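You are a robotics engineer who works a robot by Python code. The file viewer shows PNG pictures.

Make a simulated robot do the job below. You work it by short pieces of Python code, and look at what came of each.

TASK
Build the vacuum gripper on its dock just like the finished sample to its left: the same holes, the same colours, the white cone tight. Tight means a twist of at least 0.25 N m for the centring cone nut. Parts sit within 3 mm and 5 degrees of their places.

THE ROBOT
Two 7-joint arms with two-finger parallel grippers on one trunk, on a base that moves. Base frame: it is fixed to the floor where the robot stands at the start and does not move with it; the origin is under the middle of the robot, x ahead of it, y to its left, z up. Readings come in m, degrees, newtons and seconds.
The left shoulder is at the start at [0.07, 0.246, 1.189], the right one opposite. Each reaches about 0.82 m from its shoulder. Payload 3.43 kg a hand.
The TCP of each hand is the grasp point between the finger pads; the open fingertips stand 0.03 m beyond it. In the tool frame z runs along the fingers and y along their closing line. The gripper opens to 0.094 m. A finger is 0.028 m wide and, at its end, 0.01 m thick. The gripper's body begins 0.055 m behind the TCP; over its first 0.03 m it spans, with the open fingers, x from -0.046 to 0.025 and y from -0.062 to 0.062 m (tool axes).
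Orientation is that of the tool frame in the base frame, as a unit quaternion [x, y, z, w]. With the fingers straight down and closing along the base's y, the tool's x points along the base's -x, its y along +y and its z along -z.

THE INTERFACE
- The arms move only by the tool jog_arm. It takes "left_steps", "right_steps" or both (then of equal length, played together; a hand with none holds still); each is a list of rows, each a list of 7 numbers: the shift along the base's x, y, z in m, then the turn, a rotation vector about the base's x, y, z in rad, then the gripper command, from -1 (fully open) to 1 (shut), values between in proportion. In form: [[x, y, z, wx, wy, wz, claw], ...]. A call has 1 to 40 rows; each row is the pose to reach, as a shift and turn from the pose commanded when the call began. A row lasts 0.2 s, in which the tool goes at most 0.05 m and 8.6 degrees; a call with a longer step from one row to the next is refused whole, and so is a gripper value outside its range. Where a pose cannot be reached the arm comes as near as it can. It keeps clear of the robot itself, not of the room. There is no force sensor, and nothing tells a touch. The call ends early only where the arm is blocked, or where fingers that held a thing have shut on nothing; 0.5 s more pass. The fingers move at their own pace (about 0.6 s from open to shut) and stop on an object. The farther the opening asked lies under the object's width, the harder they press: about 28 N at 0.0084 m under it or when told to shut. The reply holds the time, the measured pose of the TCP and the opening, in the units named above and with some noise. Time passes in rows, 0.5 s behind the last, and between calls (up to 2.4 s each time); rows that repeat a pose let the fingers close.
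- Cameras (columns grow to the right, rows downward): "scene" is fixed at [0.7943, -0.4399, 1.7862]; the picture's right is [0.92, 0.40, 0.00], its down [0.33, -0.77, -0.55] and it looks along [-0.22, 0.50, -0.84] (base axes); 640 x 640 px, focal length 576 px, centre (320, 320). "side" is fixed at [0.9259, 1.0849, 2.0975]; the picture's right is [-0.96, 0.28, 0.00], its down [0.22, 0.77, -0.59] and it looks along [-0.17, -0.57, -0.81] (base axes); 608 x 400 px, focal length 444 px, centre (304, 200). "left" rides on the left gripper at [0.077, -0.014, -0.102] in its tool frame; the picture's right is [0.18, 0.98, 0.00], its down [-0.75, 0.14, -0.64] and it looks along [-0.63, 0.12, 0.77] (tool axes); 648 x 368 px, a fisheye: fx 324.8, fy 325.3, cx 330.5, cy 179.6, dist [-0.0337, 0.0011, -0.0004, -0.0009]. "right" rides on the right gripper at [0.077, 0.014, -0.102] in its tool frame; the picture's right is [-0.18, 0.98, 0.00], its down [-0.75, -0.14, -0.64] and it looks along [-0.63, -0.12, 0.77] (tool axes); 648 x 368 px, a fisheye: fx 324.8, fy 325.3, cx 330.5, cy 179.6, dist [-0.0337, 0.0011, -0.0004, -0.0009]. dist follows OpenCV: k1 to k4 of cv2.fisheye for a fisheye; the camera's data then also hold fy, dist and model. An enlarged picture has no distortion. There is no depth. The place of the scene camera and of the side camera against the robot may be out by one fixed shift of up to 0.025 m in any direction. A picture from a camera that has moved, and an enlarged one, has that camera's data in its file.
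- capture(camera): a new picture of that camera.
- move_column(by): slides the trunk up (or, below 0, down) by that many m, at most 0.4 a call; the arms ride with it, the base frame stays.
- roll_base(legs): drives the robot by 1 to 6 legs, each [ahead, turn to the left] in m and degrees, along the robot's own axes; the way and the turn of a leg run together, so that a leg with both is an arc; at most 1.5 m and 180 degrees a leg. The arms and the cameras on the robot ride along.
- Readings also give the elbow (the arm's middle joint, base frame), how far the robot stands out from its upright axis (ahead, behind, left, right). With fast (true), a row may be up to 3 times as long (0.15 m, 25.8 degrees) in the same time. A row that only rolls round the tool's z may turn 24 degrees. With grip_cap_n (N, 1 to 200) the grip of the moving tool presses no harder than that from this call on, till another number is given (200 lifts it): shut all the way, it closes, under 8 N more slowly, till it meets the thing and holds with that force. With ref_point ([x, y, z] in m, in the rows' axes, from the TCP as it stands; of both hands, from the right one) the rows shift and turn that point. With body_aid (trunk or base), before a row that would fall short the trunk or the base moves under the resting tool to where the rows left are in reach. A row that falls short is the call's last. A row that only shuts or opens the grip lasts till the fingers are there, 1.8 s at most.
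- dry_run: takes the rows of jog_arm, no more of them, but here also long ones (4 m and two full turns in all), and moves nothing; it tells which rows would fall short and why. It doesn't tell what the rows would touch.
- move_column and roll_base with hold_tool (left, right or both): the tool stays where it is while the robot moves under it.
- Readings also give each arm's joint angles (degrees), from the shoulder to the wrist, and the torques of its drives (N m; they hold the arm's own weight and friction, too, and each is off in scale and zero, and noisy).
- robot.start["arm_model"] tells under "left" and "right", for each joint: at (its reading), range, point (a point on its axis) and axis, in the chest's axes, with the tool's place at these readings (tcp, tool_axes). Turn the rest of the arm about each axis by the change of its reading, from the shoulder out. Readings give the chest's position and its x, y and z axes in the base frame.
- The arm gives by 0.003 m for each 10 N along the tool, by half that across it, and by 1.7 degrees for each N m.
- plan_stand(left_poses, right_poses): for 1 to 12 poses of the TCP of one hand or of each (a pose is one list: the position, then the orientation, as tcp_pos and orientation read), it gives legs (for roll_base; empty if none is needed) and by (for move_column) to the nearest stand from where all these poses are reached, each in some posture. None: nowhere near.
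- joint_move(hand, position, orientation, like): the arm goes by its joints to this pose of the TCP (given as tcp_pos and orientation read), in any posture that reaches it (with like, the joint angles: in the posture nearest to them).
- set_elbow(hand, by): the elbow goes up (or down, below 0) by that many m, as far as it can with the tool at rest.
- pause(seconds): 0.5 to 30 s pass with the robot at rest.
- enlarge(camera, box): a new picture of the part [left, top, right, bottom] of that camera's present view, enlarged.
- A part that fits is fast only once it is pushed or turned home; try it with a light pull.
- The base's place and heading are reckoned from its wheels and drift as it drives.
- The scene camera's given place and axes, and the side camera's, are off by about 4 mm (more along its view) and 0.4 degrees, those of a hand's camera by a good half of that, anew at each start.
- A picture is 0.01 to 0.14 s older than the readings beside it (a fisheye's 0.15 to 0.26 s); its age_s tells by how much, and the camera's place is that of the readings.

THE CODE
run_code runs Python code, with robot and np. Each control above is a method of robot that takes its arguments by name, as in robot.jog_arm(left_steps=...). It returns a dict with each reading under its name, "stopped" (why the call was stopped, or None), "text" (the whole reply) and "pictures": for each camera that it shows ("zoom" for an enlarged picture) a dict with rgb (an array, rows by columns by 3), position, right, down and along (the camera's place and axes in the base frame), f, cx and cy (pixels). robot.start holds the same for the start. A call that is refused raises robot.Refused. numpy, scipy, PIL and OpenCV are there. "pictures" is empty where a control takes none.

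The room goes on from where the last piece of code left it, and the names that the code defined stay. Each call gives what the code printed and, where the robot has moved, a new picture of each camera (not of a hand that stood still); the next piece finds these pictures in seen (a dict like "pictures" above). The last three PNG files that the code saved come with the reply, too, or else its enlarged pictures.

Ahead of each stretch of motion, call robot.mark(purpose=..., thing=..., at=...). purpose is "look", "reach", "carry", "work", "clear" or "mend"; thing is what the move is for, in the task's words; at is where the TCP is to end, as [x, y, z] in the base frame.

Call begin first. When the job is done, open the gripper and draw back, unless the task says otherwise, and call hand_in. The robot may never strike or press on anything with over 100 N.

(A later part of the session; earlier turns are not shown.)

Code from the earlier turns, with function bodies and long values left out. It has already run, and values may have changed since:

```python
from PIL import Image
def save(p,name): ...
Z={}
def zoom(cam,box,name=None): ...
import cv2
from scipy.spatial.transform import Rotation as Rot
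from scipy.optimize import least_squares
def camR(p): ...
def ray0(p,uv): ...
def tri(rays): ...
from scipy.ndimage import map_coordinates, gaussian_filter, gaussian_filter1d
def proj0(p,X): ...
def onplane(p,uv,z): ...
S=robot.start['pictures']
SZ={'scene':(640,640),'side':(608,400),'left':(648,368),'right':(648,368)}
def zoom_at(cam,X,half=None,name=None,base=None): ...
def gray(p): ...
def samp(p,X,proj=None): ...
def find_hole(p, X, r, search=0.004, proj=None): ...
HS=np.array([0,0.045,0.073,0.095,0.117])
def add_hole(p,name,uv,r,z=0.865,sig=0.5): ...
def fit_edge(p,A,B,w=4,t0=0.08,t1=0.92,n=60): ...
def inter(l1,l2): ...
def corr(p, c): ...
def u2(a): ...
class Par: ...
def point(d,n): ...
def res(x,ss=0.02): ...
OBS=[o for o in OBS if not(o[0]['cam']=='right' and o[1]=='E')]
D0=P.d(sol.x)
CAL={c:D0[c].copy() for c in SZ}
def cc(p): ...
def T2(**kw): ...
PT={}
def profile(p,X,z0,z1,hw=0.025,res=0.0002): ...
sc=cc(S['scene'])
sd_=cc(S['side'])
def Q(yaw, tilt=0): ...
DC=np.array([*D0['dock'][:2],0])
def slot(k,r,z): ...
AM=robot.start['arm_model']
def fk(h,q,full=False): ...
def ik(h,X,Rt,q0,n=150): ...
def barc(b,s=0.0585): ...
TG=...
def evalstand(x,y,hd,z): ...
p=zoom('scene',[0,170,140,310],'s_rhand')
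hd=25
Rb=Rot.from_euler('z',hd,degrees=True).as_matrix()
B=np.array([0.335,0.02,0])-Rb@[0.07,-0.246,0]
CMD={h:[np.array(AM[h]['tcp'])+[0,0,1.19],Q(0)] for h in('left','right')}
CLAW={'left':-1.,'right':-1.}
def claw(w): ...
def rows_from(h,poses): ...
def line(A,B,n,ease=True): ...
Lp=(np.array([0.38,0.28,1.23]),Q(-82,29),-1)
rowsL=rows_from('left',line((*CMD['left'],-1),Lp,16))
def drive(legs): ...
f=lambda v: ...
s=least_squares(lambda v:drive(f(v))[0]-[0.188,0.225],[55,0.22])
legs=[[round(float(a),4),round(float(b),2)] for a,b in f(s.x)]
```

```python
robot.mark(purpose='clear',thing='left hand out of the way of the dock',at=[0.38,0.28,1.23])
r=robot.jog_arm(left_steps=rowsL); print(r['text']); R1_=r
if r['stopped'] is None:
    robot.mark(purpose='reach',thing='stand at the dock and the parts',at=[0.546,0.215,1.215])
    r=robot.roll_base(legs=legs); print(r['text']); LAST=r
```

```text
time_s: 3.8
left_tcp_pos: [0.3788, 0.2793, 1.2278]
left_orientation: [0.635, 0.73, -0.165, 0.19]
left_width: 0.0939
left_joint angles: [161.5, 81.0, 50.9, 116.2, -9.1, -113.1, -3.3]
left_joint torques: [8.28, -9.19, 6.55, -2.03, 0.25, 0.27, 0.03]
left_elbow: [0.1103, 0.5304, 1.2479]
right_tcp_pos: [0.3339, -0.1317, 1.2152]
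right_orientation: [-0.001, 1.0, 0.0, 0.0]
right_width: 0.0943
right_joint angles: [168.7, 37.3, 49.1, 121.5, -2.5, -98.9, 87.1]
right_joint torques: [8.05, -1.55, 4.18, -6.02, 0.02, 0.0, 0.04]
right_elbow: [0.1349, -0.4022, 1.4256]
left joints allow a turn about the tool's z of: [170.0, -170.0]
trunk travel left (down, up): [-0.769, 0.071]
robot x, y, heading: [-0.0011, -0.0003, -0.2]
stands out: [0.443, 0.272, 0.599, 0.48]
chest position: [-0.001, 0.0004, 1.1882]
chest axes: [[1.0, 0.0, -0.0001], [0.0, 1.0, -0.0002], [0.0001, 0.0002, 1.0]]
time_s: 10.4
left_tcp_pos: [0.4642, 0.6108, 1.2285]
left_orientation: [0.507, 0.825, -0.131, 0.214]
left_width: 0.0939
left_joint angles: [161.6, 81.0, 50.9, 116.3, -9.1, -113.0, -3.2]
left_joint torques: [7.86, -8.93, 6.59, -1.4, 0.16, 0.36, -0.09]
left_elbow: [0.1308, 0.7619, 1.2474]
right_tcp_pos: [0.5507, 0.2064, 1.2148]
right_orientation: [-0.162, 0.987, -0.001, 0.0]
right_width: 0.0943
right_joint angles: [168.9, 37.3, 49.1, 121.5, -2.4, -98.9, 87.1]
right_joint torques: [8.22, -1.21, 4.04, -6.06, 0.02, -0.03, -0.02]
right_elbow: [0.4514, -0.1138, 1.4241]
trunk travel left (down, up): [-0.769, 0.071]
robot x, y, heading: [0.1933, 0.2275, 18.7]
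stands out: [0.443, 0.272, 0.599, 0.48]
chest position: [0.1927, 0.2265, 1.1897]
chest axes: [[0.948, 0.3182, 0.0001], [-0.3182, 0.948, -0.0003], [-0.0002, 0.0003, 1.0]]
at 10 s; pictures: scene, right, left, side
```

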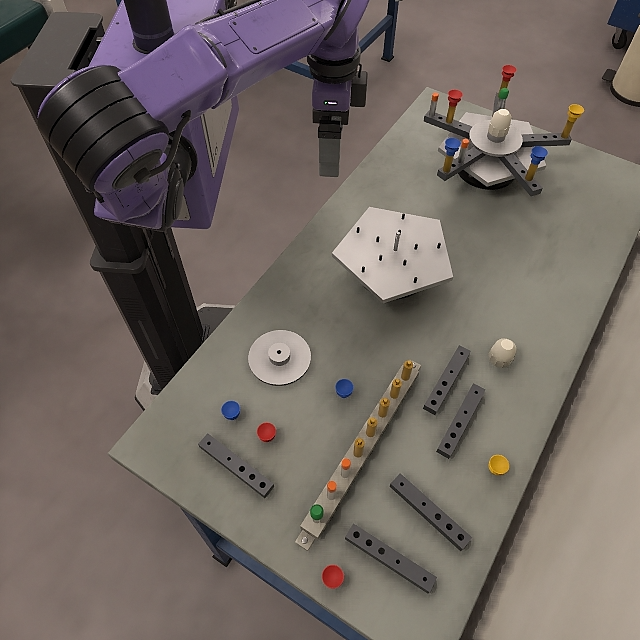

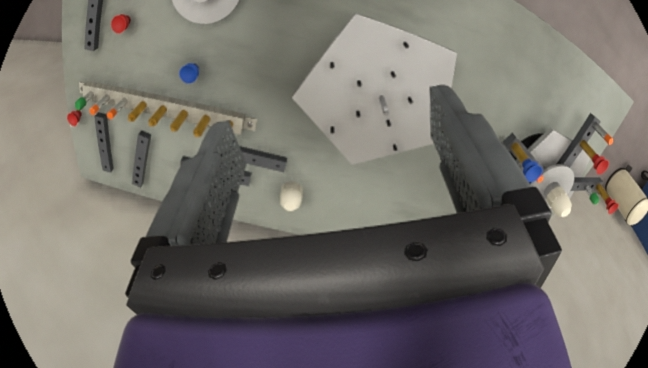

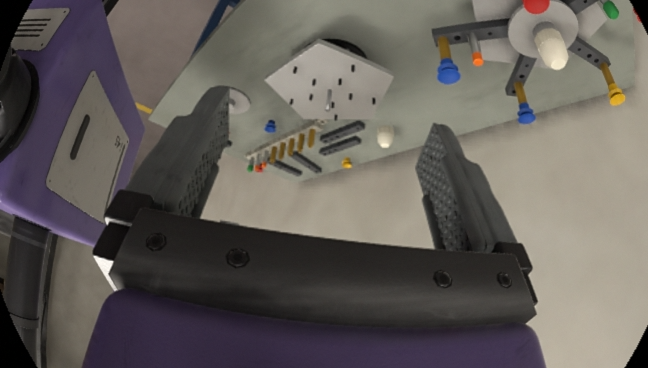

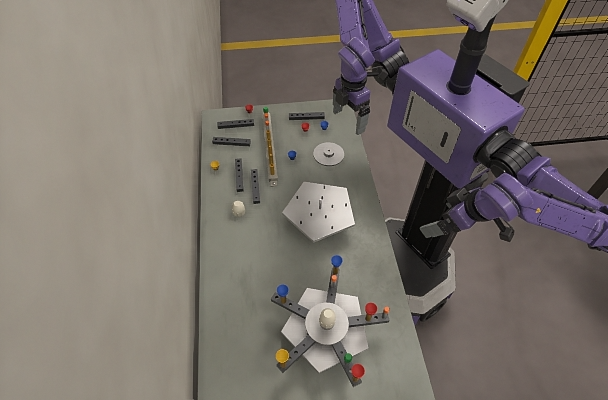

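```python
def mount(r,p,h):
    R=Rot.from_quat(r[h+'_orientation']).as_matrix(); return R.T@(p['position']-r[h+'_tcp_pos']), R.T@camR(p)
for h in('right','left'):
    print(h,*mount(robot.start,S[h],h)); print(h,*mount(LAST,seen[h],h))
print({k:v for k,v in seen['scene'].items() if k!='rgb'})
STN=[]  # stations of the hand cameras
def station(h):
    b=robot.capture(camera=h)['pictures'][h]; b['cam']=h; b['st']=len(STN); STN.append(b); return b
def zm(b,X,half=54,name=None):
    u,v=proj0(cc(b),X)[0]; W,H=SZ[b['cam']]
    u=np.clip(u,half,W-half); v=np.clip(v,half,H-half)
    p=zoom(b['cam'],[int(round(u-half)),int(round(v-half)),int(round(u+half)),int(round(v+half))],name); p['cam']=b['cam']; p['st']=b.get('st'); return p
def overlay(p,Xs,name,col=(0,255,255)):
    im=np.ascontiguousarray(p['rgb']).copy()
    for u,v in proj0(cc(p),np.array(Xs)):
        if 0<=u<im.shape[1] and 0<=v<im.shape[0]: cv2.circle(im,(int((u-.5)*16),int((v-.5)*16)),12,col,-1,cv2.LINE_AA,4)
    Image.fromarray(im).save(name+'.png')
bR=station('right'); bL=station('left')
allp=[point(D0,n) for n in 'ABCDE']+[point(D0,f'b{b}h{h}') for b in range(5) for h in range(5)]+[slot(k,r,0.9107) for k in range(5) for r in(.04,.085)]
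pR1=zm(bR,DC+[0,0,.91],85); overlay(pR1,allp,'o1')
pR2=zm(bR,barc(3),60); overlay(pR2,allp,'o2')
pL1=zm(bL,DC+[0.02,-0.04,.91],75); overlay(pL1,allp,'o3')
```

```text
right [ 0.0781  0.0136 -0.1025] [[-0.1864 -0.7541 -0.6297]
 [ 0.9825 -0.1434 -0.119 ]
 [-0.0006 -0.6408  0.7676]]
right [ 0.0768  0.0156 -0.1015] [[-0.1869 -0.7523 -0.6317]
 [ 0.9824 -0.1454 -0.1175]
 [-0.0035 -0.6426  0.7662]]
left [ 0.0771 -0.0149 -0.1032] [[ 0.184  -0.7522 -0.6327]
 [ 0.9829  0.139   0.1205]
 [-0.0027 -0.6441  0.765 ]]
left [ 0.0773 -0.0157 -0.1028] [[ 0.184  -0.7523 -0.6325]
 [ 0.9829  0.142   0.1172]
 [ 0.0017 -0.6433  0.7656]]
{'position': array([ 0.7943, -0.4398,  1.7862]), 'right': array([0.9167, 0.3995, 0.    ]), 'down': array([ 0.3342, -0.7668, -0.5481]), 'along': array([-0.2189,  0.5024, -0.8364]), 'f': 575.8, 'cx': 320.0, 'cy': 320.0, 'age_s': 0.107}
at 10 s; pictures: o1.png, o2.png, o3.png
```

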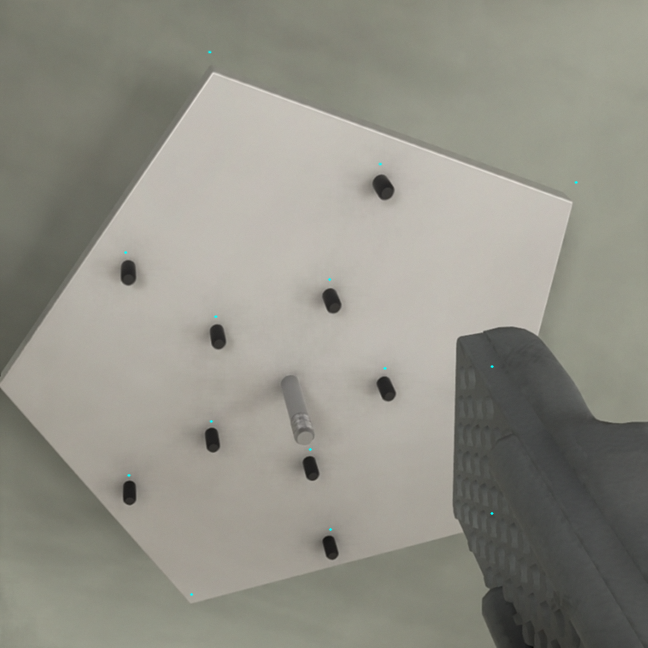

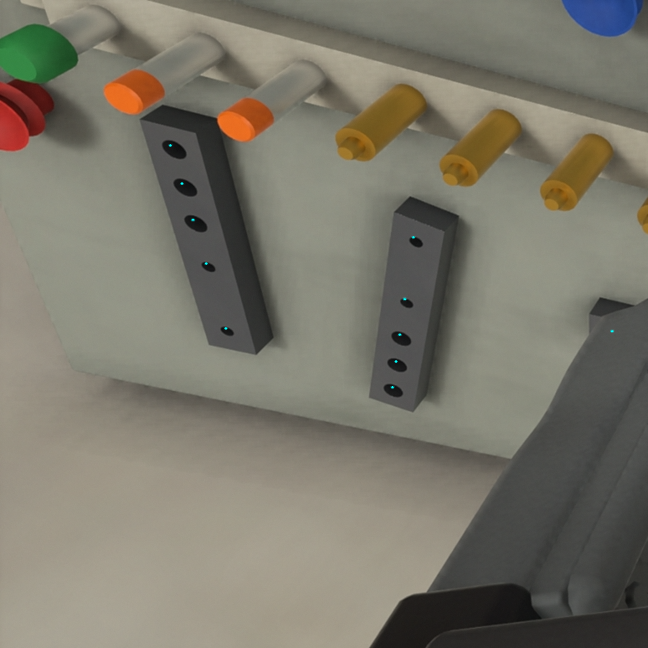

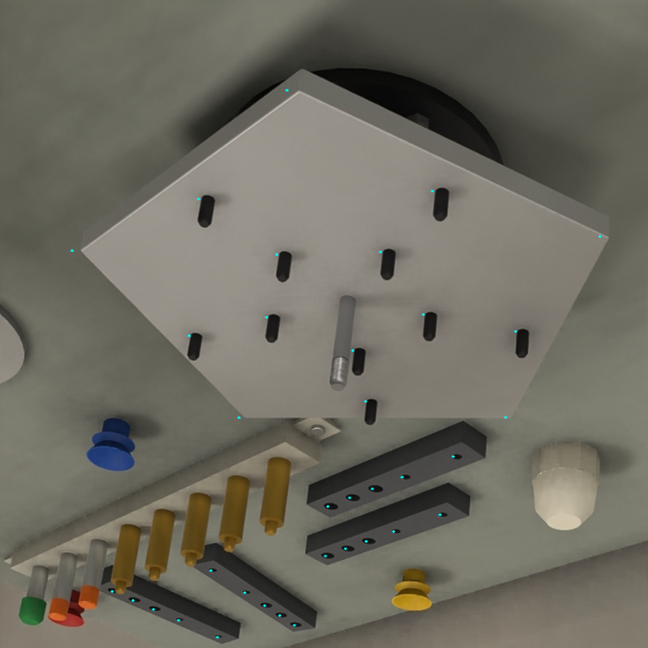

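```python
p=zm(bL,DC+[0.005,0,.935],22,'a1')
p=zm(bL,PT['cone']-[-0.004,0,.02],22,'a2')
p=zm(bL,PT['st2']-[0.03,0,.03],40,'a3')
```

```text
at 10 s; pictures: a1.png, a2.png, a3.png
```

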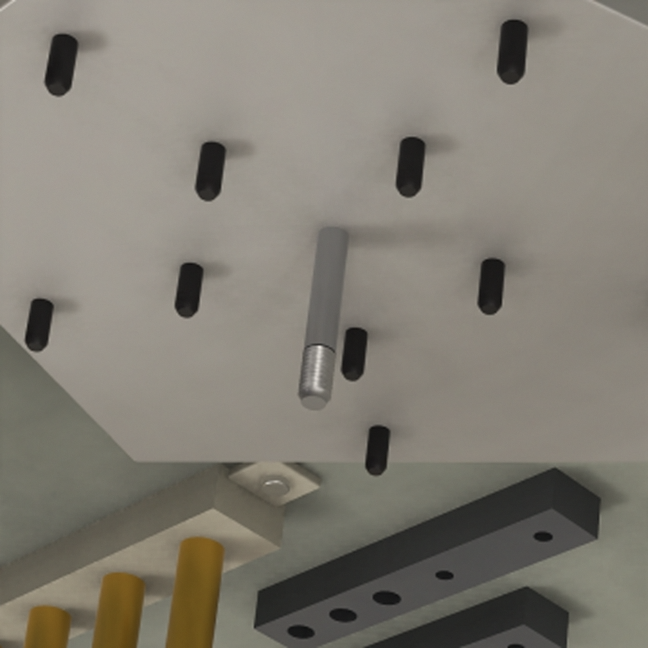

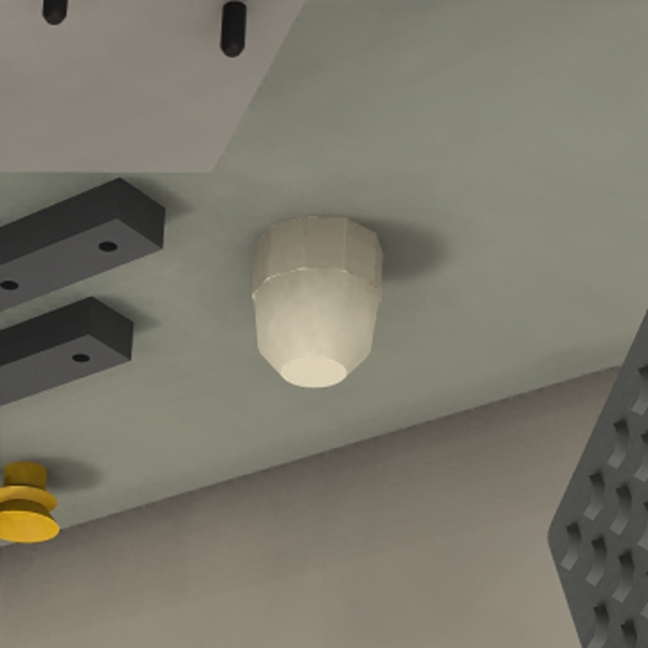

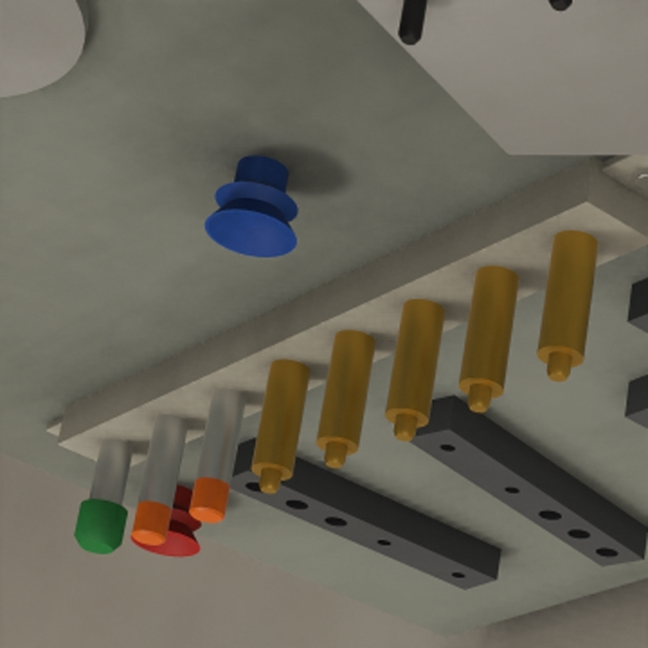

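```python
from scipy.spatial import ConvexHull
DIM=dict(ba=0.012,bb=0.128,bw=0.012,bh=0.016,hs=0.00322,hb=0.00513,pR=0.1245,dr=0.003,dh=0.0102,dH=0.012,dt=0.0016,sr=0.004,sh=0.049,sH=0.05,st=0.003,
 Dr=0.058,Dh=0.005,Hr=0.02,Hh=0.022,tr=0.008,th=0.045,nr=0.0035,nh=0.0515,nH=0.053,nt=0.0023,or_=0.007,oh=0.053,oH=0.054,oc=0.041,gr=0.01,g0=0.031,g1=0.043,gH=0.048,gt=0.0065,
 cn=0.009,cb=0.0144,cbz=0.014,cl=0.016,cH=0.026,kR=0.0217,k1=0.018,k2r=0.019,k2=0.038,kt=0.011,kH=0.049,rl=0.168,rw=0.015,rh=0.018)
def f_line(A,B,n):
    A=np.array(A,float);B=np.array(B,float);t=(np.arange(n)+.5)/n*0.9+0.05
    return A+(B-A)*t[:,None],np.tile((B-A)/np.linalg.norm(B-A),(n,1))
def f_circ(o,r,z,n):
    a=(np.arange(n)+.37)*2*np.pi/n
    return np.stack([o[0]+r*np.cos(a),o[1]+r*np.sin(a),z+0*a],1),np.stack([-np.sin(a),np.cos(a),0*a],1)
def f_sil(o,r0,z0,r1,z1,c,n):
    d=c[:2]-np.array(o[:2]); L=np.linalg.norm(d); a=np.arctan2(d[1],d[0]); k=(r1-r0)/(z1-z0)
    b=np.arccos(np.clip((r0+k*(c[2]-z0))/L,-1,1))
    return [f_line([o[0]+r0*np.cos(x),o[1]+r0*np.sin(x),z0],[o[0]+r1*np.cos(x),o[1]+r1*np.sin(x),z1],n) for x in(a-b,a+b)]
def f_box(x0,x1,w,z0,z1,n=30):
    F=[]
    for z in(z0,z1): F+=[f_line([x0,s*w,z],[x1,s*w,z],n) for s in(-1,1)]+[f_line([x,-w,z],[x,w,z],10) for x in(x0,x1)]
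    return F+[f_line([x,s*w,z0],[x,s*w,z1],6) for x in(x0,x1) for s in(-1,1)]
DOW=[u2(k*2*np.pi/5)*r for k in range(5) for r in(.04,.085)]; OO=(0,0)
def feat(kind,c,D):
    F=[]
    if kind=='bar':
        F=f_box(-D['ba'],D['bb'],D['bw'],0,D['bh'])+[f_circ((HS[h],0),D['hs'] if h<2 else D['hb'],D['bh'],29) for h in range(5)]
    if kind=='dock':
        F=[f_line(u2((k+.5)*2*np.pi/5)*D['pR'],u2((k+1.5)*2*np.pi/5)*D['pR'],14) for k in range(5)]
        for o in DOW: F+=f_sil(o,D['dr'],0,D['dr'],D['dh'],c,10)+[f_circ(o,D['dr'],0,20),f_circ(o,D['dr'],D['dh'],20)]
        F+=f_sil(OO,D['sr'],0,D['sr'],D['sh'],c,16)+[f_circ(OO,D['sr'],0,16),f_circ(OO,D['st'],D['sH'],16)]
    if kind=='disc':
        F=[f_circ(OO,D['Dr'],0,90),f_circ(OO,D['Dr'],D['Dh'],120),f_circ(OO,D['Hr'],D['Dh'],40),f_circ(OO,D['Hr'],D['Hh'],60),f_circ(OO,0.0042,D['Hh'],40)]+f_sil(OO,D['Hr'],D['Dh'],D['Hr'],D['Hh'],c,8)
    if kind=='stem':
        F=f_sil(OO,D['tr'],0,D['tr'],D['th'],c,25)+[f_circ(OO,D['tr'],0,40),f_circ(OO,D['tr'],D['th'],40),f_circ(OO,D['nr'],D['th'],16),f_circ(OO,D['nt'],D['nH'],14)]+f_sil(OO,D['nr'],D['th'],D['nr'],D['nh'],c,5)
    if kind=='orange':
        F=f_sil(OO,D['or_'],0,D['or_'],D['oh'],c,30)+[f_circ(OO,D['or_'],z,36) for z in(0,D['oc'],D['oh'])]
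    if kind=='green':
        F=f_sil(OO,D['or_'],0,D['or_'],D['g0'],c,16)+f_sil(OO,D['gr'],D['g0'],D['gr'],D['g1'],c,12)+[f_circ(OO,D['or_'],0,36),f_circ(OO,D['gr'],D['g0'],40),f_circ(OO,D['gr'],D['g1'],40),f_circ(OO,D['gt'],D['gH'],30)]
    if kind=='cup':
        F=f_sil(OO,D['cn'],0,D['cn'],0.008,c,6)+[f_circ(OO,D['cn'],0,40),f_circ(OO,D['cb'],D['cbz'],60),f_circ(OO,D['cl'],D['cH'],80)]
    if kind=='cone':
        V=[u2((k+.5)*np.pi/6)*D['kR'] for k in range(13)]; e=np.array([0,0,D['k1']])
        for k in range(12): F+=[f_line(V[k],V[k+1],7),f_line(V[k]+e,V[k+1]+e,5),f_line(V[k],V[k]+e,8)]
        F+=[f_circ(OO,D['kt'],D['kH'],50),f_circ(OO,D['k2r'],D['k2'],50)]
    if kind=='rack': F=f_box(-D['rl'],D['rl'],D['rw'],0,D['rh'],60)
    return np.vstack([f[0] for f in F]),np.vstack([f[1] for f in F]),np.concatenate([[i]*len(f[0]) for i,f in enumerate(F)])
def hull(V,shrink=0.00012):
    V=np.array(V); E=np.unique(np.round(ConvexHull(V).equations,7),axis=0); c=V.mean(0)
    return E[:,:3],E[:,3]+shrink,c,np.linalg.norm(V-c,axis=1).max()
def h_box(x0,x1,y0,y1,z0,z1): return hull([[x,y,z] for x in(x0,x1) for y in(y0,y1) for z in(z0,z1)])
def h_rev(o,prof): return hull(np.vstack([f_circ(o,r,z,24)[0] for r,z in prof]))
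def make_polys():
    D=DIM
    return dict(bar=[h_box(-D['ba'],D['bb'],-D['bw'],D['bw'],0,D['bh'])],rack=[h_box(-D['rl'],D['rl'],-D['rw'],D['rw'],0,D['rh'])],
    dock=[hull([u2((k+.5)*2*np.pi/5)*D['pR']+[0,0,z] for k in range(5) for z in(0,-.012)]),h_rev(OO,[(D['sr'],0),(D['sr'],D['sh']),(D['st'],D['sH'])])]+[h_rev(o,[(D['dr'],0),(D['dr'],D['dh']),(D['dt'],D['dH'])]) for o in DOW],
    disc=[h_rev(OO,[(D['Dr'],0),(D['Dr'],D['Dh'])]),h_rev(OO,[(D['Hr'],0),(D['Hr'],D['Hh'])])],
    stem=[h_rev(OO,[(D['tr'],0),(D['tr'],D['th'])]),h_rev(OO,[(D['nr'],0),(D['nr'],D['nh']),(D['nt'],D['nH'])])],
    orange=[h_rev(OO,[(D['or_'],0),(D['or_'],D['oh']),(0.006,D['oH'])])],
    green=[h_rev(OO,[(D['or_'],0),(D['or_'],D['g1'])]),h_rev(OO,[(D['gr'],D['g0']),(D['gr'],D['g1']),(D['gt'],D['gH'])])],
    cup=[h_rev(OO,[(D['cn'],0),(D['cn'],0.02)]),h_rev(OO,[(D['cn'],0.01),(D['cb'],D['cbz']),(D['cn'],0.018)]),h_rev(OO,[(D['cn'],0.018),(D['cl'],D['cH'])])],
    cone=[hull([u2((k+.5)*np.pi/6)*D['kR']+[0,0,z] for k in range(12) for z in(0,D['k1'])]),h_rev(OO,[(0.0208,D['k1']),(D['k2r'],D['k2']),(D['kt'],D['kH'])])])
POLY=make_polys()
class Body:
    def __init__(s,name,kind,t,R): s.name=name;s.kind=kind;s.t=np.array(t,float);s.R=Rot.from_euler('z',R).as_matrix() if np.isscalar(R) else np.array(R)
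    def yaw(s): return np.degrees(np.arctan2(s.R[1,0],s.R[0,0]))
    def __repr__(s): return f'{s.name}: {np.round(s.t*1e3,2)} yaw {s.yaw():.2f} lean {np.round(np.degrees(s.R[:2,2]),2)}'
def orth(R): U,_,Vt=np.linalg.svd(R); return U@Vt
MNT={}
for h,sg in(('right',1),('left',-1)):
    R=orth(np.array([[-0.184*sg,-0.7528,-0.632],[0.983,-0.141*sg,-0.1183*sg],[0,-0.643,0.766]])); MNT[h]=(np.array([0.0768,0.0144*sg,-0.1023]),R)
HE={h:(MNT[h][0]+MNT[h][1]@CAL[h][:3],MNT[h][1]@Rot.from_rotvec(CAL[h][3:]).as_matrix()) for h in MNT}
def tool_of(cam):
    t,R=HE[cam.kind]; Rt=cam.R@R.T; return cam.t-Rt@t,Rt
def hand_polys(w):
    P_=[h_box(-0.05,0.028,-0.075,0.075,-0.2,-0.052)]
    for s in(-1,1): P_+=[h_box(-0.016,0.016,s*(w/2-0.0005),s*(w/2+0.013),-0.06,0.032),h_box(-0.019,0.019,s*(w/2-0.0005),s*(w/2+0.02),-0.06,0.012),h_box(-0.022,0.022,s*(w/2-0.003),s*(w/2+0.025),-0.06,-0.035)]
    return P_
def blocked(C,X,polys):
    d=X-C; out=np.zeros(len(X),bool); L2=(d*d).sum(1)
    for A,b,c,r in polys:
        t=np.clip(d@(c-C)/L2,0,1); i=np.where((np.linalg.norm(C+d*t[:,None]-c,axis=1)<r)&~out)[0]
        if not len(i): continue
        den=d[i]@A.T; num=-(A@C+b); den=np.where(np.abs(den)<1e-12,1e-12,den); tt=num/den
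        out[i]=np.maximum(np.where(den<0,tt,-9).max(1),0)<np.minimum(np.where(den>0,tt,9).min(1),1)
    return out
def pj(p,X):
    cam=p['body']; c=(np.atleast_2d(X)-cam.t)@cam.R; z=np.maximum(c[:,2],1e-4)
    return np.stack([p['f']*c[:,0]/z+p['cx'],p['f']*c[:,1]/z+p['cy']],1),c
def rgbf(p):
    if '_c' not in p: p['_c']=cv2.GaussianBlur(p['rgb'].astype(np.float32),(0,0),0.6)
    return p['_c']
def visible(p,ob,scene):
    cam=p['body']; P_,T_,G=feat(ob.kind,ob.R.T@(cam.t-ob.t),DIM); X=P_@ob.R.T+ob.t; uv,c=pj(p,X); H,W_=p['rgb'].shape[:2]
    i=np.where((c[:,2]>0.02)&(uv[:,0]>6)&(uv[:,0]<W_-6)&(uv[:,1]>6)&(uv[:,1]<H-6))[0]
    for o in scene:
        if len(i): i=i[~blocked(o.R.T@(cam.t-o.t),(X[i]-o.t)@o.R,POLY[o.kind])]
    if cam.kind in HE and len(i):
        t,R=tool_of(cam); i=i[~blocked(R.T@(cam.t-t),(X[i]-t)@R,cam.hp)]
    if getattr(cam,'occ',None) and len(i): i=i[~blocked(cam.t,X[i],cam.occ)]
    return i,X[i],T_[i]@ob.R.T,uv[i],c[i],G[i]
def measure(p,ob,scene,w):
    i,X,T_,uv,c,G=visible(p,ob,scene)
    if len(i)<3: return None
    t=pj(p,X+T_*1e-4)[0]-uv; t/=np.linalg.norm(t,axis=1)[:,None]+1e-12; n=np.stack([-t[:,1],t[:,0]],1)
    s=np.arange(-w-3,w+3.01,0.25); pr=0
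    for a in(-1.5,0,1.5):
        Q_=(uv[:,None]+n[:,None]*s[None,:,None]+t[:,None]*a-0.5).astype(np.float32)
        pr=pr+cv2.remap(rgbf(p),Q_[...,0].copy(),Q_[...,1].copy(),cv2.INTER_LINEAR,borderMode=cv2.BORDER_REPLICATE)/3
    g=np.linalg.norm(gaussian_filter1d(pr,3.0,axis=1,order=1,mode='nearest'),axis=2)*4
    pk=np.zeros_like(g); pk[:,1:-1]=g[:,1:-1]*((g[:,1:-1]>=g[:,:-2])&(g[:,1:-1]>g[:,2:])); pk*=(np.abs(s)<=w)*np.exp(-0.5*(s/(0.6*w))**2)
    k=np.clip(pk.argmax(1),1,len(s)-2); j=np.arange(len(k)); a,b,c_=g[j,k-1],g[j,k],g[j,k+1]
    off=s[k]+0.25*np.clip(0.5*(a-c_)/np.minimum(a-2*b+c_,-1e-9),-1,1); wt=(pk[j,k]>0)*np.clip((b-2)/12,0,1)
    return dict(i=i,X=X,uv=uv,c=c,n=n,off=off,wt=wt,G=G,p=p,ob=ob)
def fit(pics,obs,free,scene=None,ws=(10,6,4,2.5,2,2),dims=(),prior=None,sig=0.8,verbose=True):
    # free: {body: six sigmas (m, rad; world axes)}
    scene=list(W.values()) if scene is None else scene
    idx={b:6*k for k,b in enumerate(free)}; N=6*len(free)+len(dims); P0={b:(b.t.copy(),b.R.copy()) for b in free}; P0.update(prior or {}); Dm0=dict(DIM)
    sg=np.maximum(np.concatenate([np.array(free[b],float) for b in free]+[np.full(len(dims),0.002)]),1e-8)
    for w in ws:
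        Hm=np.diag(1/sg**2); x=np.concatenate([np.r_[b.t-P0[b][0],Rot.from_matrix(b.R@P0[b][1].T).as_rotvec()] for b in free]+[[DIM[k]-Dm0[k] for k in dims]]); gv=-x/sg**2; MS=[]
        for p in pics:
            cam=p['body']
            for ob in p.get('obs',obs):
                m=measure(p,ob,p.get('scene',scene),w)
                if m is None: continue
                c=m['c'];n=m['n'];z=c[:,2]
                a=np.stack([n[:,0]/z,n[:,1]/z,-(n[:,0]*c[:,0]+n[:,1]*c[:,1])/z**2],1)*p['f']@cam.R.T
                J=np.zeros((len(z),N))
                if ob in idx: J[:,idx[ob]:idx[ob]+6]=np.hstack([a,np.cross(m['X']-ob.t,a)])
                if cam in idx: J[:,idx[cam]:idx[cam]+6]=-np.hstack([a,np.cross(m['X']-cam.t,a)])
                for q,k in enumerate(dims):
                    if k in KD[ob.kind]:
                        D2=dict(DIM);D2[k]+=1e-5; X2=feat(ob.kind,ob.R.T@(cam.t-ob.t),D2)[0][m['i']]@ob.R.T+ob.t; J[:,6*len(free)+q]=((X2-m['X'])*a).sum(1)/1e-5
                wt=m['wt']/(1+(m['off']/max(0.5,w*0.3))**2)/sig**2; m['w']=wt
                Hm+=J.T@(J*wt[:,None]); gv+=J.T@(wt*m['off']); MS.append(m)
        dx=np.linalg.solve(Hm,gv)
        for b,k in idx.items(): b.t=b.t+dx[k:k+3]; b.R=Rot.from_rotvec(dx[k+3:k+6]).as_matrix()@b.R
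        for q,k in enumerate(dims): DIM[k]+=dx[6*len(free)+q]
        if dims: POLY.update(make_polys())
    sd=np.sqrt(np.diag(np.linalg.inv(Hm)))
    for b,k in idx.items(): b.sd=sd[k:k+6]
    if verbose:
        st={}
        for m in MS: st.setdefault((m['p']['body'].name,m['ob'].name),[]).extend(np.where(m['wt']>0.2,np.abs(m['off']),9))
        print(' '.join(f'{a}/{b}:{int((np.array(v)<1).sum())}/{len(v)}' for (a,b),v in st.items()))
    return MS
KD=dict(bar='ba bb bw bh hs hb'.split(),dock='pR dr dh sr sH st'.split(),disc='Dr Dh Hr Hh'.split(),stem='tr th nr nH nt'.split(),orange='or_ oh oc'.split(),green='gr g0 g1 gH gt'.split(),cup='cn cb cbz cl cH'.split(),cone='kR k1 k2r k2 kt kH'.split(),rack='rl rw rh'.split())
def draw(p,name=None,obs=None,scene=None):
    scene=p.get('scene',list(W.values())) if scene is None else scene; im=np.ascontiguousarray(p['rgb']).copy()
    for ob in obs or scene:
        for u,v in visible(p,ob,scene)[3]: im[int(v),int(u)]=(0,255,255)
    if name: Image.fromarray(im).save(name+'.png')
    return im
def cam_body(b,name,w=0.094):
    q=cc(b); B=Body(name,b['cam'],q['position'],camR(q)); B.given=(B.t.copy(),B.R.copy()); B.raw=b; B.hp=hand_polys(w); return B
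ZT=0.8407; W={}
for b in range(5): v=D0[f'b{b}']; W[f'b{b}']=Body(f'b{b}','bar',[v[0],v[1],ZT],float(v[2]))
W['dock']=Body('dock','dock',[*D0['dock'][:2],ZT+0.07],float(D0['dock'][2]))
W['disc']=Body('disc','disc',[*D0['disc'][:2],ZT],0.)
ra=float(np.arctan2(*(PT['st4']-PT['green'])[[1,0]]))
W['rack']=Body('rack','rack',[*(PT['st4']+PT['green'])[:2]/2,ZT],ra)
for k in PT:
    kind='cup' if k[:3]=='cup' else 'stem' if k[:2]=='st' else 'orange' if k[:2]=='or' else k if k in('green','cone') else None
    if kind: W[k]=Body(k,kind,[*PT[k][:2],ZT+(0 if kind in('cup','cone') else 0.018)],0.)
CS=cam_body(S['scene'],'scene'); CD=cam_body(S['side'],'side'); CR0=cam_body(S['right'],'r0'); CL0=cam_body(S['left'],'l0'); CR1=cam_body(bR,'r1'); CL1=cam_body(bL,'l1')
PICS=[]
for n,B in dict(s_dock=CS,s_a=CS,s_b=CS,s_c=CS,d_a=CD,d_b=CD,d_c=CD,d_dock=CD,l_dock=CL0,r_a=CR0,r_b0=CR0,l_b1=CL0,r_dock=CR0,a1=CL1,a2=CL1,a3=CL1).items(): Z[n]['body']=B; PICS.append(Z[n])
pR3=zm(bR,PT['cupB1']+[0.02,0,0],70); pR4=zm(bR,PT['cone']+[-.05,-.04,0],54)
for p in(pR1,pR2,pR3,pR4): p['body']=CR1; PICS.append(p)
pL1['body']=CL1; PICS.append(pL1)
import time; t0=time.time()
big=[W[k] for k in('dock','b1','b2','b3','b4')]
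fit([pR1,pR2,pR4],big,{CR1:[.005]*3+[.01]*3},ws=(25,20,15,10,8,5,3,2)); fit([pL1],big,{CL1:[.005]*3+[.01]*3},ws=(15,12,10,8,5,3,2))
for B in(CR1,CL1): print(B.t-B.given[0],np.degrees(Rot.from_matrix(B.R@B.given[1].T).as_rotvec()))
print(time.time()-t0)
draw(pR1,'o1');draw(pL1,'o2');draw(Z['s_b'],'o3');
```

```text
r1/dock:493/583 r1/b3:239/283 r1/b4:236/283 r1/b1:103/120 r1/b2:0/32
l1/dock:482/603 l1/b1:235/283 l1/b2:235/283 l1/b3:236/271 l1/b4:221/250
[-0.0057 -0.0033  0.0004] [0.0406 0.0038 0.4395]
[-0.0061 -0.0026  0.0001] [ 0.0023 -0.0858  0.2718]
0.9462306499481201
at 10 s; pictures: o1.png, o2.png, o3.png
```

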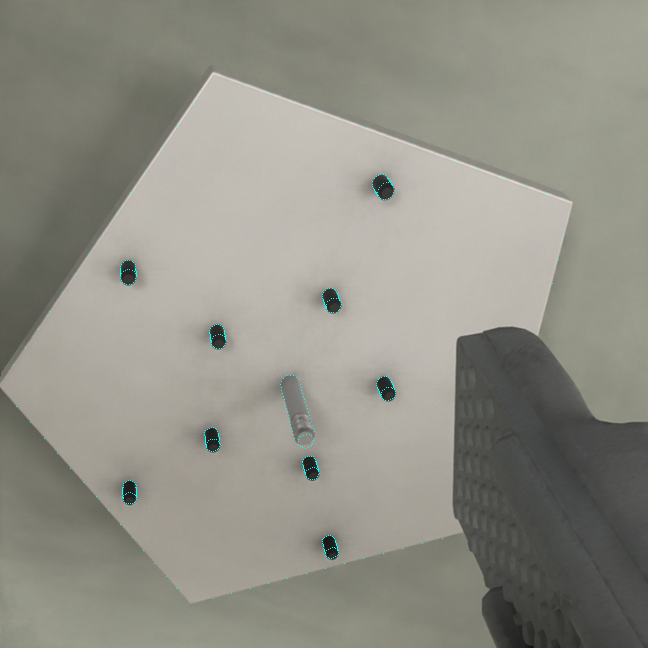

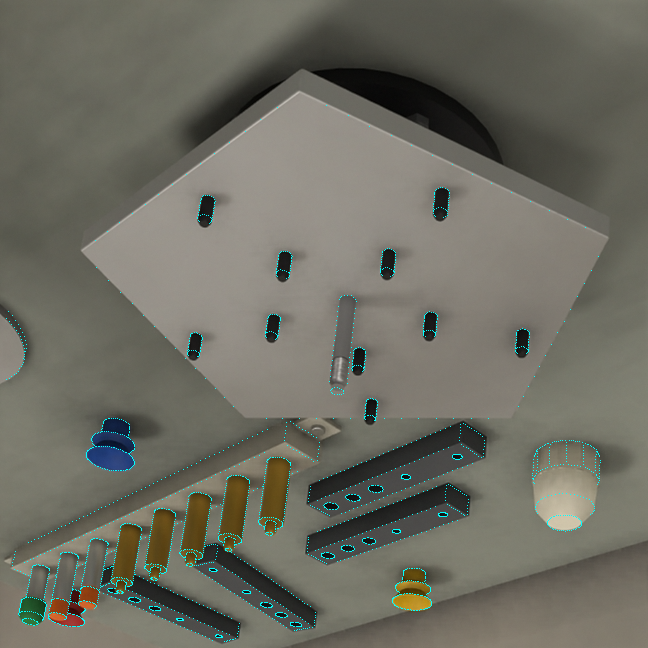

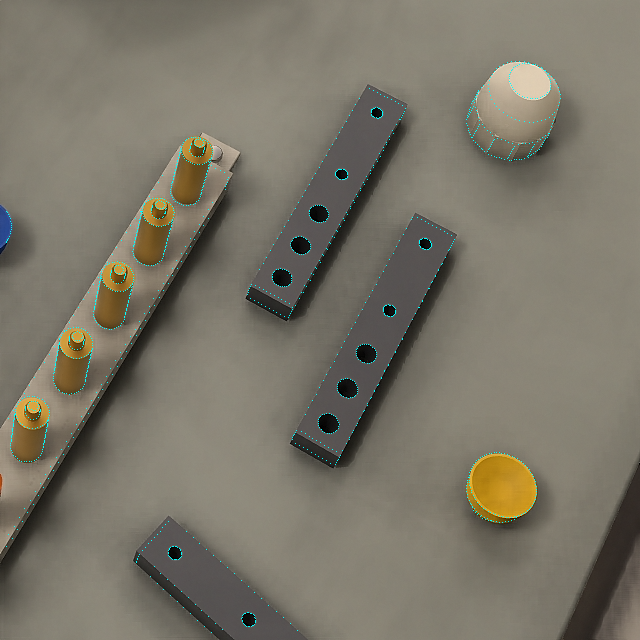

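```python
def zb(B,X,half=None,name=None):
    cam=B.kind; W_,H=SZ[cam]; q=dict(B.raw); q['position']=B.t; q['right'],q['down'],q['along']=B.R.T
    u,v=proj0(q,np.array(X,float))[0]
    hw,hh={'scene':(53,53),'side':(51,34)}.get(cam,(54,54)) if half is None else (half,half if cam!='side' else half*400/608)
    u=np.clip(u,hw,W_-hw); v=np.clip(v,hh,H-hh)
    p=zoom(cam,[int(round(u-hw)),int(round(v-hh)),int(round(u+hw)),int(round(v+hh))],name); p['cam']=cam; p['body']=B; return p
for k in('cupR0','disc','cupB1','green','st0','st3','cone','cupY','cupR1','dock'): PICS.append(zb(CS,W[k].t+[0,0,.015]))
for p,n,uv,sg in OBS:
    if n[0]=='b' and n[-1]=='0' and p['cam'] in('scene','side'): p['body']=CS if p['cam']=='scene' else CD; PICS.append(p)
DIM['rl']=0.163; DIM['Dr']=0.057
XY=[.003,.003,0,0,0,0]; XYW=[.003,.003,0,0,0,.02]
best=[]
for a in range(0,30,3):
    W['cone'].R=Rot.from_euler('z',a,degrees=True).as_matrix(); ms=[measure(p,W['cone'],[W['cone']],2) for p in PICS]; best.append(sum(m['wt'].sum() for m in ms if m))
print(np.round(best)); W['cone'].R=Rot.from_euler('z',3*np.argmax(best),degrees=True).as_matrix()
free={o:(XYW if o.kind in('bar','rack','cone') else XY) for o in W.values()}; free[W['dock']]=[.003,.003,.002,0,0,.02]
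fit(PICS,list(W.values()),free,ws=(8,5,4),dims=['rl','rw','Dr','Dh','Hh'],verbose=False)
for B in(CS,CD,CR0,CL0,CR1,CL1): free[B]=[.003]*3+[.005]*3
fit(PICS,list(W.values()),free,ws=(4,3,3,2,2,2),dims=sum(KD.values(),[]),verbose=False)
print({k:round(float(v)*1e3,2) for k,v in DIM.items()})
for o in W.values(): print(o)
for B in(CS,CD,CR0,CL0,CR1,CL1): print(B.name,B.t-B.given[0],np.degrees(Rot.from_matrix(B.R@B.given[1].T).as_rotvec()))
draw(PICS[22],'o1');draw(PICS[24],'o2');draw(PICS[27],'o3');
```

```text
[875. 842. 847. 822. 816. 818. 858. 843. 855. 868.]
{'ba': 13.99, 'bb': 130.0, 'bw': 12.01, 'bh': 15.99, 'hs': 3.14, 'hb': 5.07, 'pR': 124.32, 'dr': 2.92, 'dh': 11.29, 'dH': 12.0, 'dt': 1.6, 'sr': 3.86, 'sh': 49.0, 'sH': 49.39, 'st': 3.01, 'Dr': 57.97, 'Dh': 6.05, 'Hr': 19.97, 'Hh': 22.07, 'tr': 7.88, 'th': 45.01, 'nr': 3.95, 'nh': 51.5, 'nH': 52.95, 'nt': 2.93, 'or_': 6.92, 'oh': 53.05, 'oH': 54.0, 'oc': 40.07, 'gr': 9.97, 'g0': 30.11, 'g1': 43.6, 'gH': 48.0, 'gt': 6.97, 'cn': 8.93, 'cb': 14.43, 'cbz': 13.93, 'cl': 15.98, 'cH': 25.97, 'kR': 21.8, 'k1': 19.62, 'k2r': 19.19, 'k2': 37.51, 'kt': 11.01, 'kH': 48.08, 'rl': 164.28, 'rw': 16.02, 'rh': 17.92}
b0: [ 494.64 -185.96  840.7 ] yaw -13.41 lean [-0.  0.]
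b1: [836.26 151.14 840.7 ] yaw -99.02 lean [-0. -0.]
b2: [881.09  84.25 840.7 ] yaw -99.06 lean [-0.  0.]
b3: [ 813.68 -123.09  840.7 ] yaw -20.91 lean [-0.  0.]
b4: [ 890.59 -243.52  840.7 ] yaw 170.87 lean [-0.  0.]
dock: [651.19 292.16 910.73] yaw 26.93 lean [-0. -0.]
disc: [528.06  16.76 840.7 ] yaw 0.00 lean [0. 0.]
rack: [732.75 -84.74 840.7 ] yaw 80.93 lean [-0.  0.]
cupB0: [ 501.8  -120.25  840.7 ] yaw 0.00 lean [-0.  0.]
cupR0: [ 575.84 -132.02  840.7 ] yaw 0.00 lean [-0.  0.]
cupB1: [665.02  -3.51 840.7 ] yaw -0.00 lean [0. 0.]
cupR1: [ 764.88 -295.67  840.7 ] yaw -0.00 lean [0. 0.]
cupY: [948.11 -32.61 840.7 ] yaw -0.00 lean [0. 0.]
cone: [904.82 180.94 840.7 ] yaw -0.79 lean [-0.  0.]
green: [ 709.95 -227.58  858.7 ] yaw 0.00 lean [0. 0.]
or0: [ 716.61 -186.15  858.7 ] yaw -0.00 lean [ 0. -0.]
or1: [ 723.23 -144.69  858.7 ] yaw -0.00 lean [0. 0.]
st0: [ 729.85 -103.15  858.7 ] yaw -0.00 lean [-0. -0.]
st1: [736.48 -61.72 858.7 ] yaw -0.00 lean [-0. -0.]
st2: [743.1  -20.24 858.7 ] yaw -0.00 lean [-0. -0.]
st3: [749.71  21.25 858.7 ] yaw -0.00 lean [-0. -0.]
st4: [756.34  62.73 858.7 ] yaw -0.00 lean [-0. -0.]
scene [-0.0001  0.0004 -0.    ] [-0.0195 -0.0084  0.0091]
side [ 0.0003  0.0001 -0.0002] [-0.0021  0.0214  0.0054]
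r0 [-0.0006 -0.0004 -0.0011] [ 0.0128 -0.0986  0.0359]
l0 [ 0.      0.0003 -0.0004] [-0.0424  0.0014 -0.0014]
r1 [-0.005  -0.0034  0.0009] [0.0458 0.0929 0.4496]
l1 [-0.0059 -0.0024  0.0008] [ 0.0014 -0.0379  0.2917]
at 10 s; pictures: o1.png, o2.png, o3.png
```

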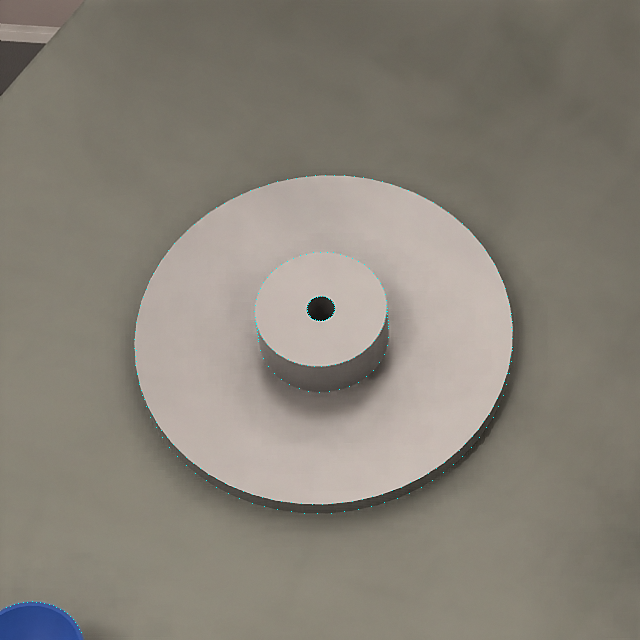

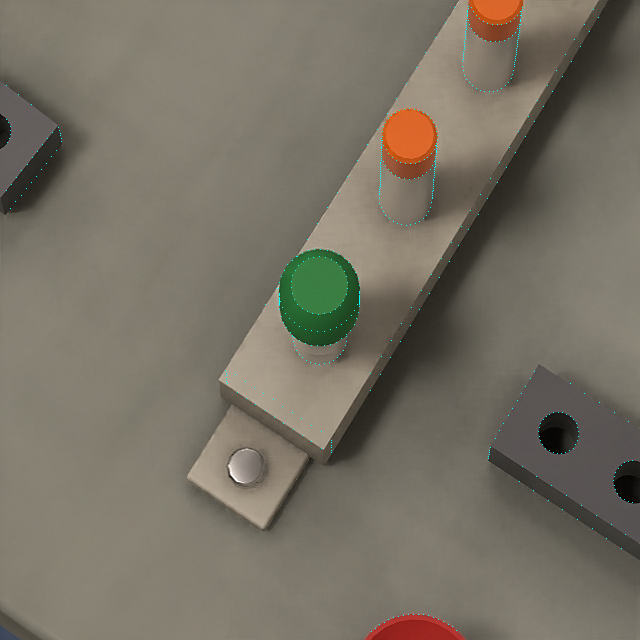

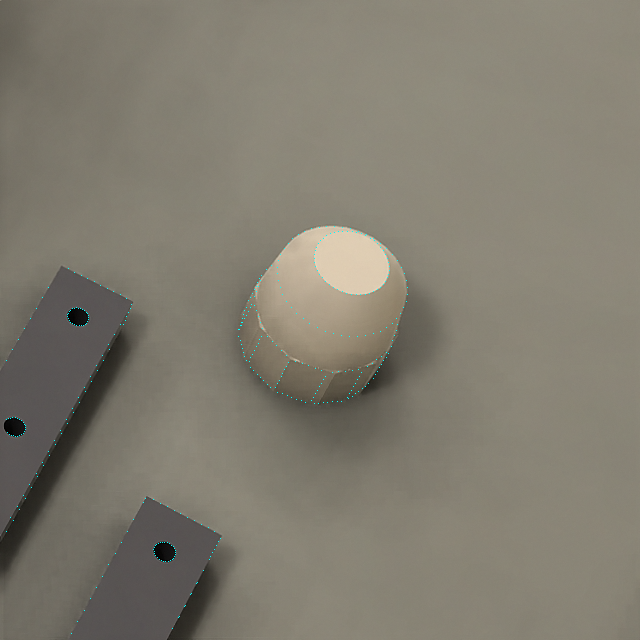

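```python
Rz=Rot.from_euler('z',-0.36,degrees=True).as_matrix(); c0=(CR1.t+CL1.t)/2; c1=(CR1.given[0]+CL1.given[0])/2; c1[2]=c0[2]
for o in list(W.values())+[CS,CD,CR0,CL0,CR1,CL1]: o.t=Rz@(o.t-c0)+c1; o.R=Rz@o.R
DIM.update(ba=.014,bb=.13,bw=.012,bh=.016,hs=.00318,hb=.0051,dr=.00297,dh=.011,dt=.002,sr=.00395,sH=.0495,sh=.0485,Dr=.058,Dh=.006,Hr=.02,Hh=.022,tr=.00796,th=.045,nr=.00397,nh=.052,nH=.053,nt=.003,or_=.00697,oh=.053,oc=.04,gr=.01,g0=.03,gH=.048,gt=.007,cn=.00897,cb=.0144,cbz=.014,cl=.016,cH=.026,k1=.02,kH=.048,rl=.165,rw=.016,rh=.018); POLY.update(make_polys())
print(W['dock'])
t,R=tool_of(CR1); print('tool by camera',t,np.degrees((Rot.from_matrix(R)*Q(0).inv()).as_rotvec()))
def tool_fk(r,h='right'):
    X,R=fk(h,r[h+'_joint angles']); C=orth(np.array(r['chest axes']).T); return C@X+r['chest position'],C@R
t,R=tool_fk(LAST); print('tool by joints',t,np.degrees((Rot.from_matrix(R)*Q(0).inv()).as_rotvec())); print(LAST['right_tcp_pos'])
def draw_fingers(p,w,name):
    t,R=tool_of(p['body']); im=np.ascontiguousarray(p['rgb']).copy(); im=np.clip(im*1.4,0,255).astype(np.uint8)
    for s in(-1,1):
        y=s*w/2
        for A,B in(([.014,y,-.03],[.014,y,.03]),([-.014,y,-.03],[-.014,y,.03]),([-.014,y,.03],[.014,y,.03])):
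            for u,v in pj(p,np.linspace(A,B,25)@R.T+t)[0]:
                if 0<=u<648 and 0<=v<648: im[int(v),int(u)]=(255,0,0)
    Image.fromarray(im).save(name+'.png')
t,R=tool_of(CR1)
pf=[zb(CR1,t+R@[0,s*0.047,0.012]) for s in(-1,1)]
draw_fingers(pf[0],0.0941,'o1');draw_fingers(pf[1],0.0941,'o2')
```

```text
dock: [655.66 293.68 910.73] yaw 26.57 lean [-0. -0.]
tool by camera [0.5489 0.2071 1.2148] [ 0.1446  0.1088 18.5632]
tool by joints [0.5505 0.207  1.216 ] [ 0.0646 -0.1148 18.5514]
[0.5507, 0.2064, 1.2148]
at 10 s; pictures: o1.png, o2.png
```

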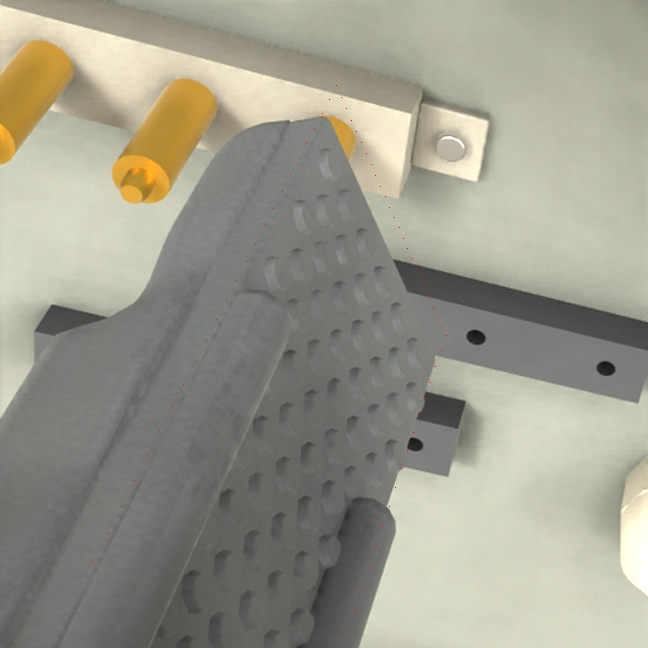

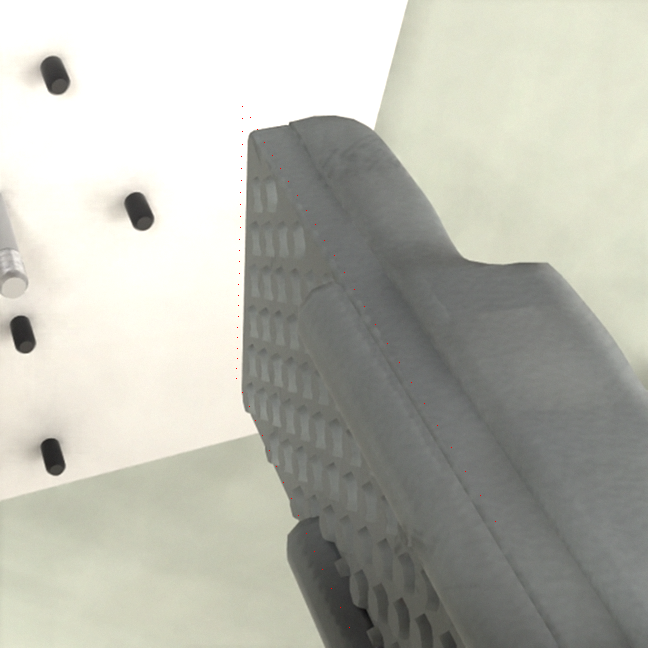

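```python
def ray_tool(p,uv):
    t,R=HE[p['cam']]; d=R@np.array([(uv[0]-p['cx'])/p['f'],(uv[1]-p['cy'])/p['f'],1.]); return t,d/np.linalg.norm(d)
def sympair(pa,a,pb,b,w):
    (o,d1),(o,d2)=ray_tool(pa,a),ray_tool(pb,b); d1=d1/np.hypot(d1[0],d1[2]); d2=d2/np.hypot(d2[0],d2[2]); s=w/(d2[1]-d1[1]); return o+d1*s,o+d2*s
for a,b in(((326,115),(249,130)),((437,352),(242,400)),((289,121),(290,123))):
    A,B=sympair(pf[0],a,pf[1],b,0.0941); print((A+B)/2*1e3,(B-A)*1e3)
pz=Z['r_fingers']
for a,b in(((59,447),(509,398)),((149,438),(396,410))):
    A,B=sympair(pz,a,pz,b,0.09); print((A+B)/2*1e3,(B-A)*1e3)
print(HE['right'][0])
# path helpers
def spline(way,vmax=0.042,wmax=7.5,roll=18,nmin=2):
    # way: list of (X,R,claw); corners rounded, speed eased at both ends
    dense=[]
    for A,B in zip(way[:-1],way[1:]):
        rv=A[1].inv().apply((B[1]*A[1].inv()).as_rotvec()); ang=np.degrees(np.linalg.norm(rv)); dist=np.linalg.norm(B[0]-A[0])
        n=max(dist/vmax,ang/wmax,0.3); dense+=line(A,B,max(2,int(round(n*40))),False)
    dense=[way[0]]+dense; X=np.array([d[0] for d in dense]); q=np.array([d[1].as_quat() for d in dense]); c=np.array([d[2] for d in dense])
    for i in range(1,len(q)):
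        if q[i]@q[i-1]<0: q[i]*=-1
    V=np.hstack([X,q,c[:,None]]); k=60; Vp=np.vstack([np.repeat(V[:1],k,0),V,np.repeat(V[-1:],k,0)])
    V=np.stack([np.convolve(Vp[:,j],np.ones(k+1)/(k+1),'valid') for j in range(8)],1)
    n=max(nmin,int(np.ceil((len(V)-1)/40))); out=[V[int(round(i*(len(V)-1)/n))] for i in range(1,n+1)]
    return [(v[:3],Rot.from_quat(v[3:7]),float(np.clip(v[7],-1,1))) for v in out]
CMD['right']=[np.array([0.5503,0.2068,1.2152]),Q(18.55)]
def here(): return (CMD['right'][0].copy(),CMD['right'][1],CLAW['right'])
def dry(poses): return robot.dry_run(right_steps=rows_from('right',poses))['text']
LOG=[]
def go(poses,**kw):
    global LAST
    for i in range(0,len(poses),40):
        ch=poses[i:i+40]; r=robot.jog_arm(right_steps=rows_from('right',ch),**kw); LAST=r
        CMD['right']=[np.array(ch[-1][0]),ch[-1][1]]; CLAW['right']=ch[-1][2]; LOG.append((here(),{k:v for k,v in r.items() if k!='pictures'}))
        e=(np.array(r['right_tcp_pos'])-CMD['right'][0])*1e3; er=np.degrees((Rot.from_quat(r['right_orientation'])*CMD['right'][1].inv()).as_rotvec())
        print(f"t {r['time_s']} rows {len(ch)} tcp {r['right_tcp_pos']} err {np.round(e,1)} {np.round(er,2)} w {r['right_width']} chest {r['chest position'][2]}\n   q {r['right_joint angles']} tau {r['right_joint torques']}")
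        if r['stopped']: print('STOPPED',r['text']); raise RuntimeError(r['stopped'])
    return r
def V(x,y=None,z=None): return np.array([x[0],x[1],y],float) if z is None else np.array([x,y,z],float)
def slotp(k,r,z): return V(W['dock'].t+u2(np.radians(W['dock'].yaw()+72*k))*r,z)
GS=0.03
def barg(b): o=W[f'b{b}']; return o.t+o.R@[GS,0,0]
for b,yw in((0,W['b0'].yaw()),(1,W['b1'].yaw()+180),(3,W['b3'].yaw())):
    ps=spline([here(),(V(barg(b),0.96),Q(yw),claw(.05)),(V(barg(b),0.873),Q(yw),claw(.05))]); print(b,len(ps),dry(ps))
```

```text
[13.3183 -0.3381 26.3653] [ 0.24   94.1     0.1162]
[-14.0543  -0.253   26.8993] [-0.5484 94.1    -0.3794]
[17.5935  0.6139 17.563 ] [ 0.2031 94.1     0.0983]
[ 15.166   -2.5212 -59.9031] [ 0.0246 90.      0.0343]
[-34.6842 -15.8022 -24.3005] [ 0.2485 90.      0.3474]
[ 0.0763  0.0137 -0.1037]
0 15 right hand would fall short: row 5, 6, 7, 8, 9, 10, 11, 12, 13, 14, 15 (row 5: joint 4 at its end (1 is at the shoulder); short by 0.022 m and 1.0 degrees; another posture of the arm reaches the last pose; with body_aid the robot looks for a place from which the rows are in reach)
1 13 every row is in reach
3 16 every row is in reach
at 10 s; pictures: scene, side
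```

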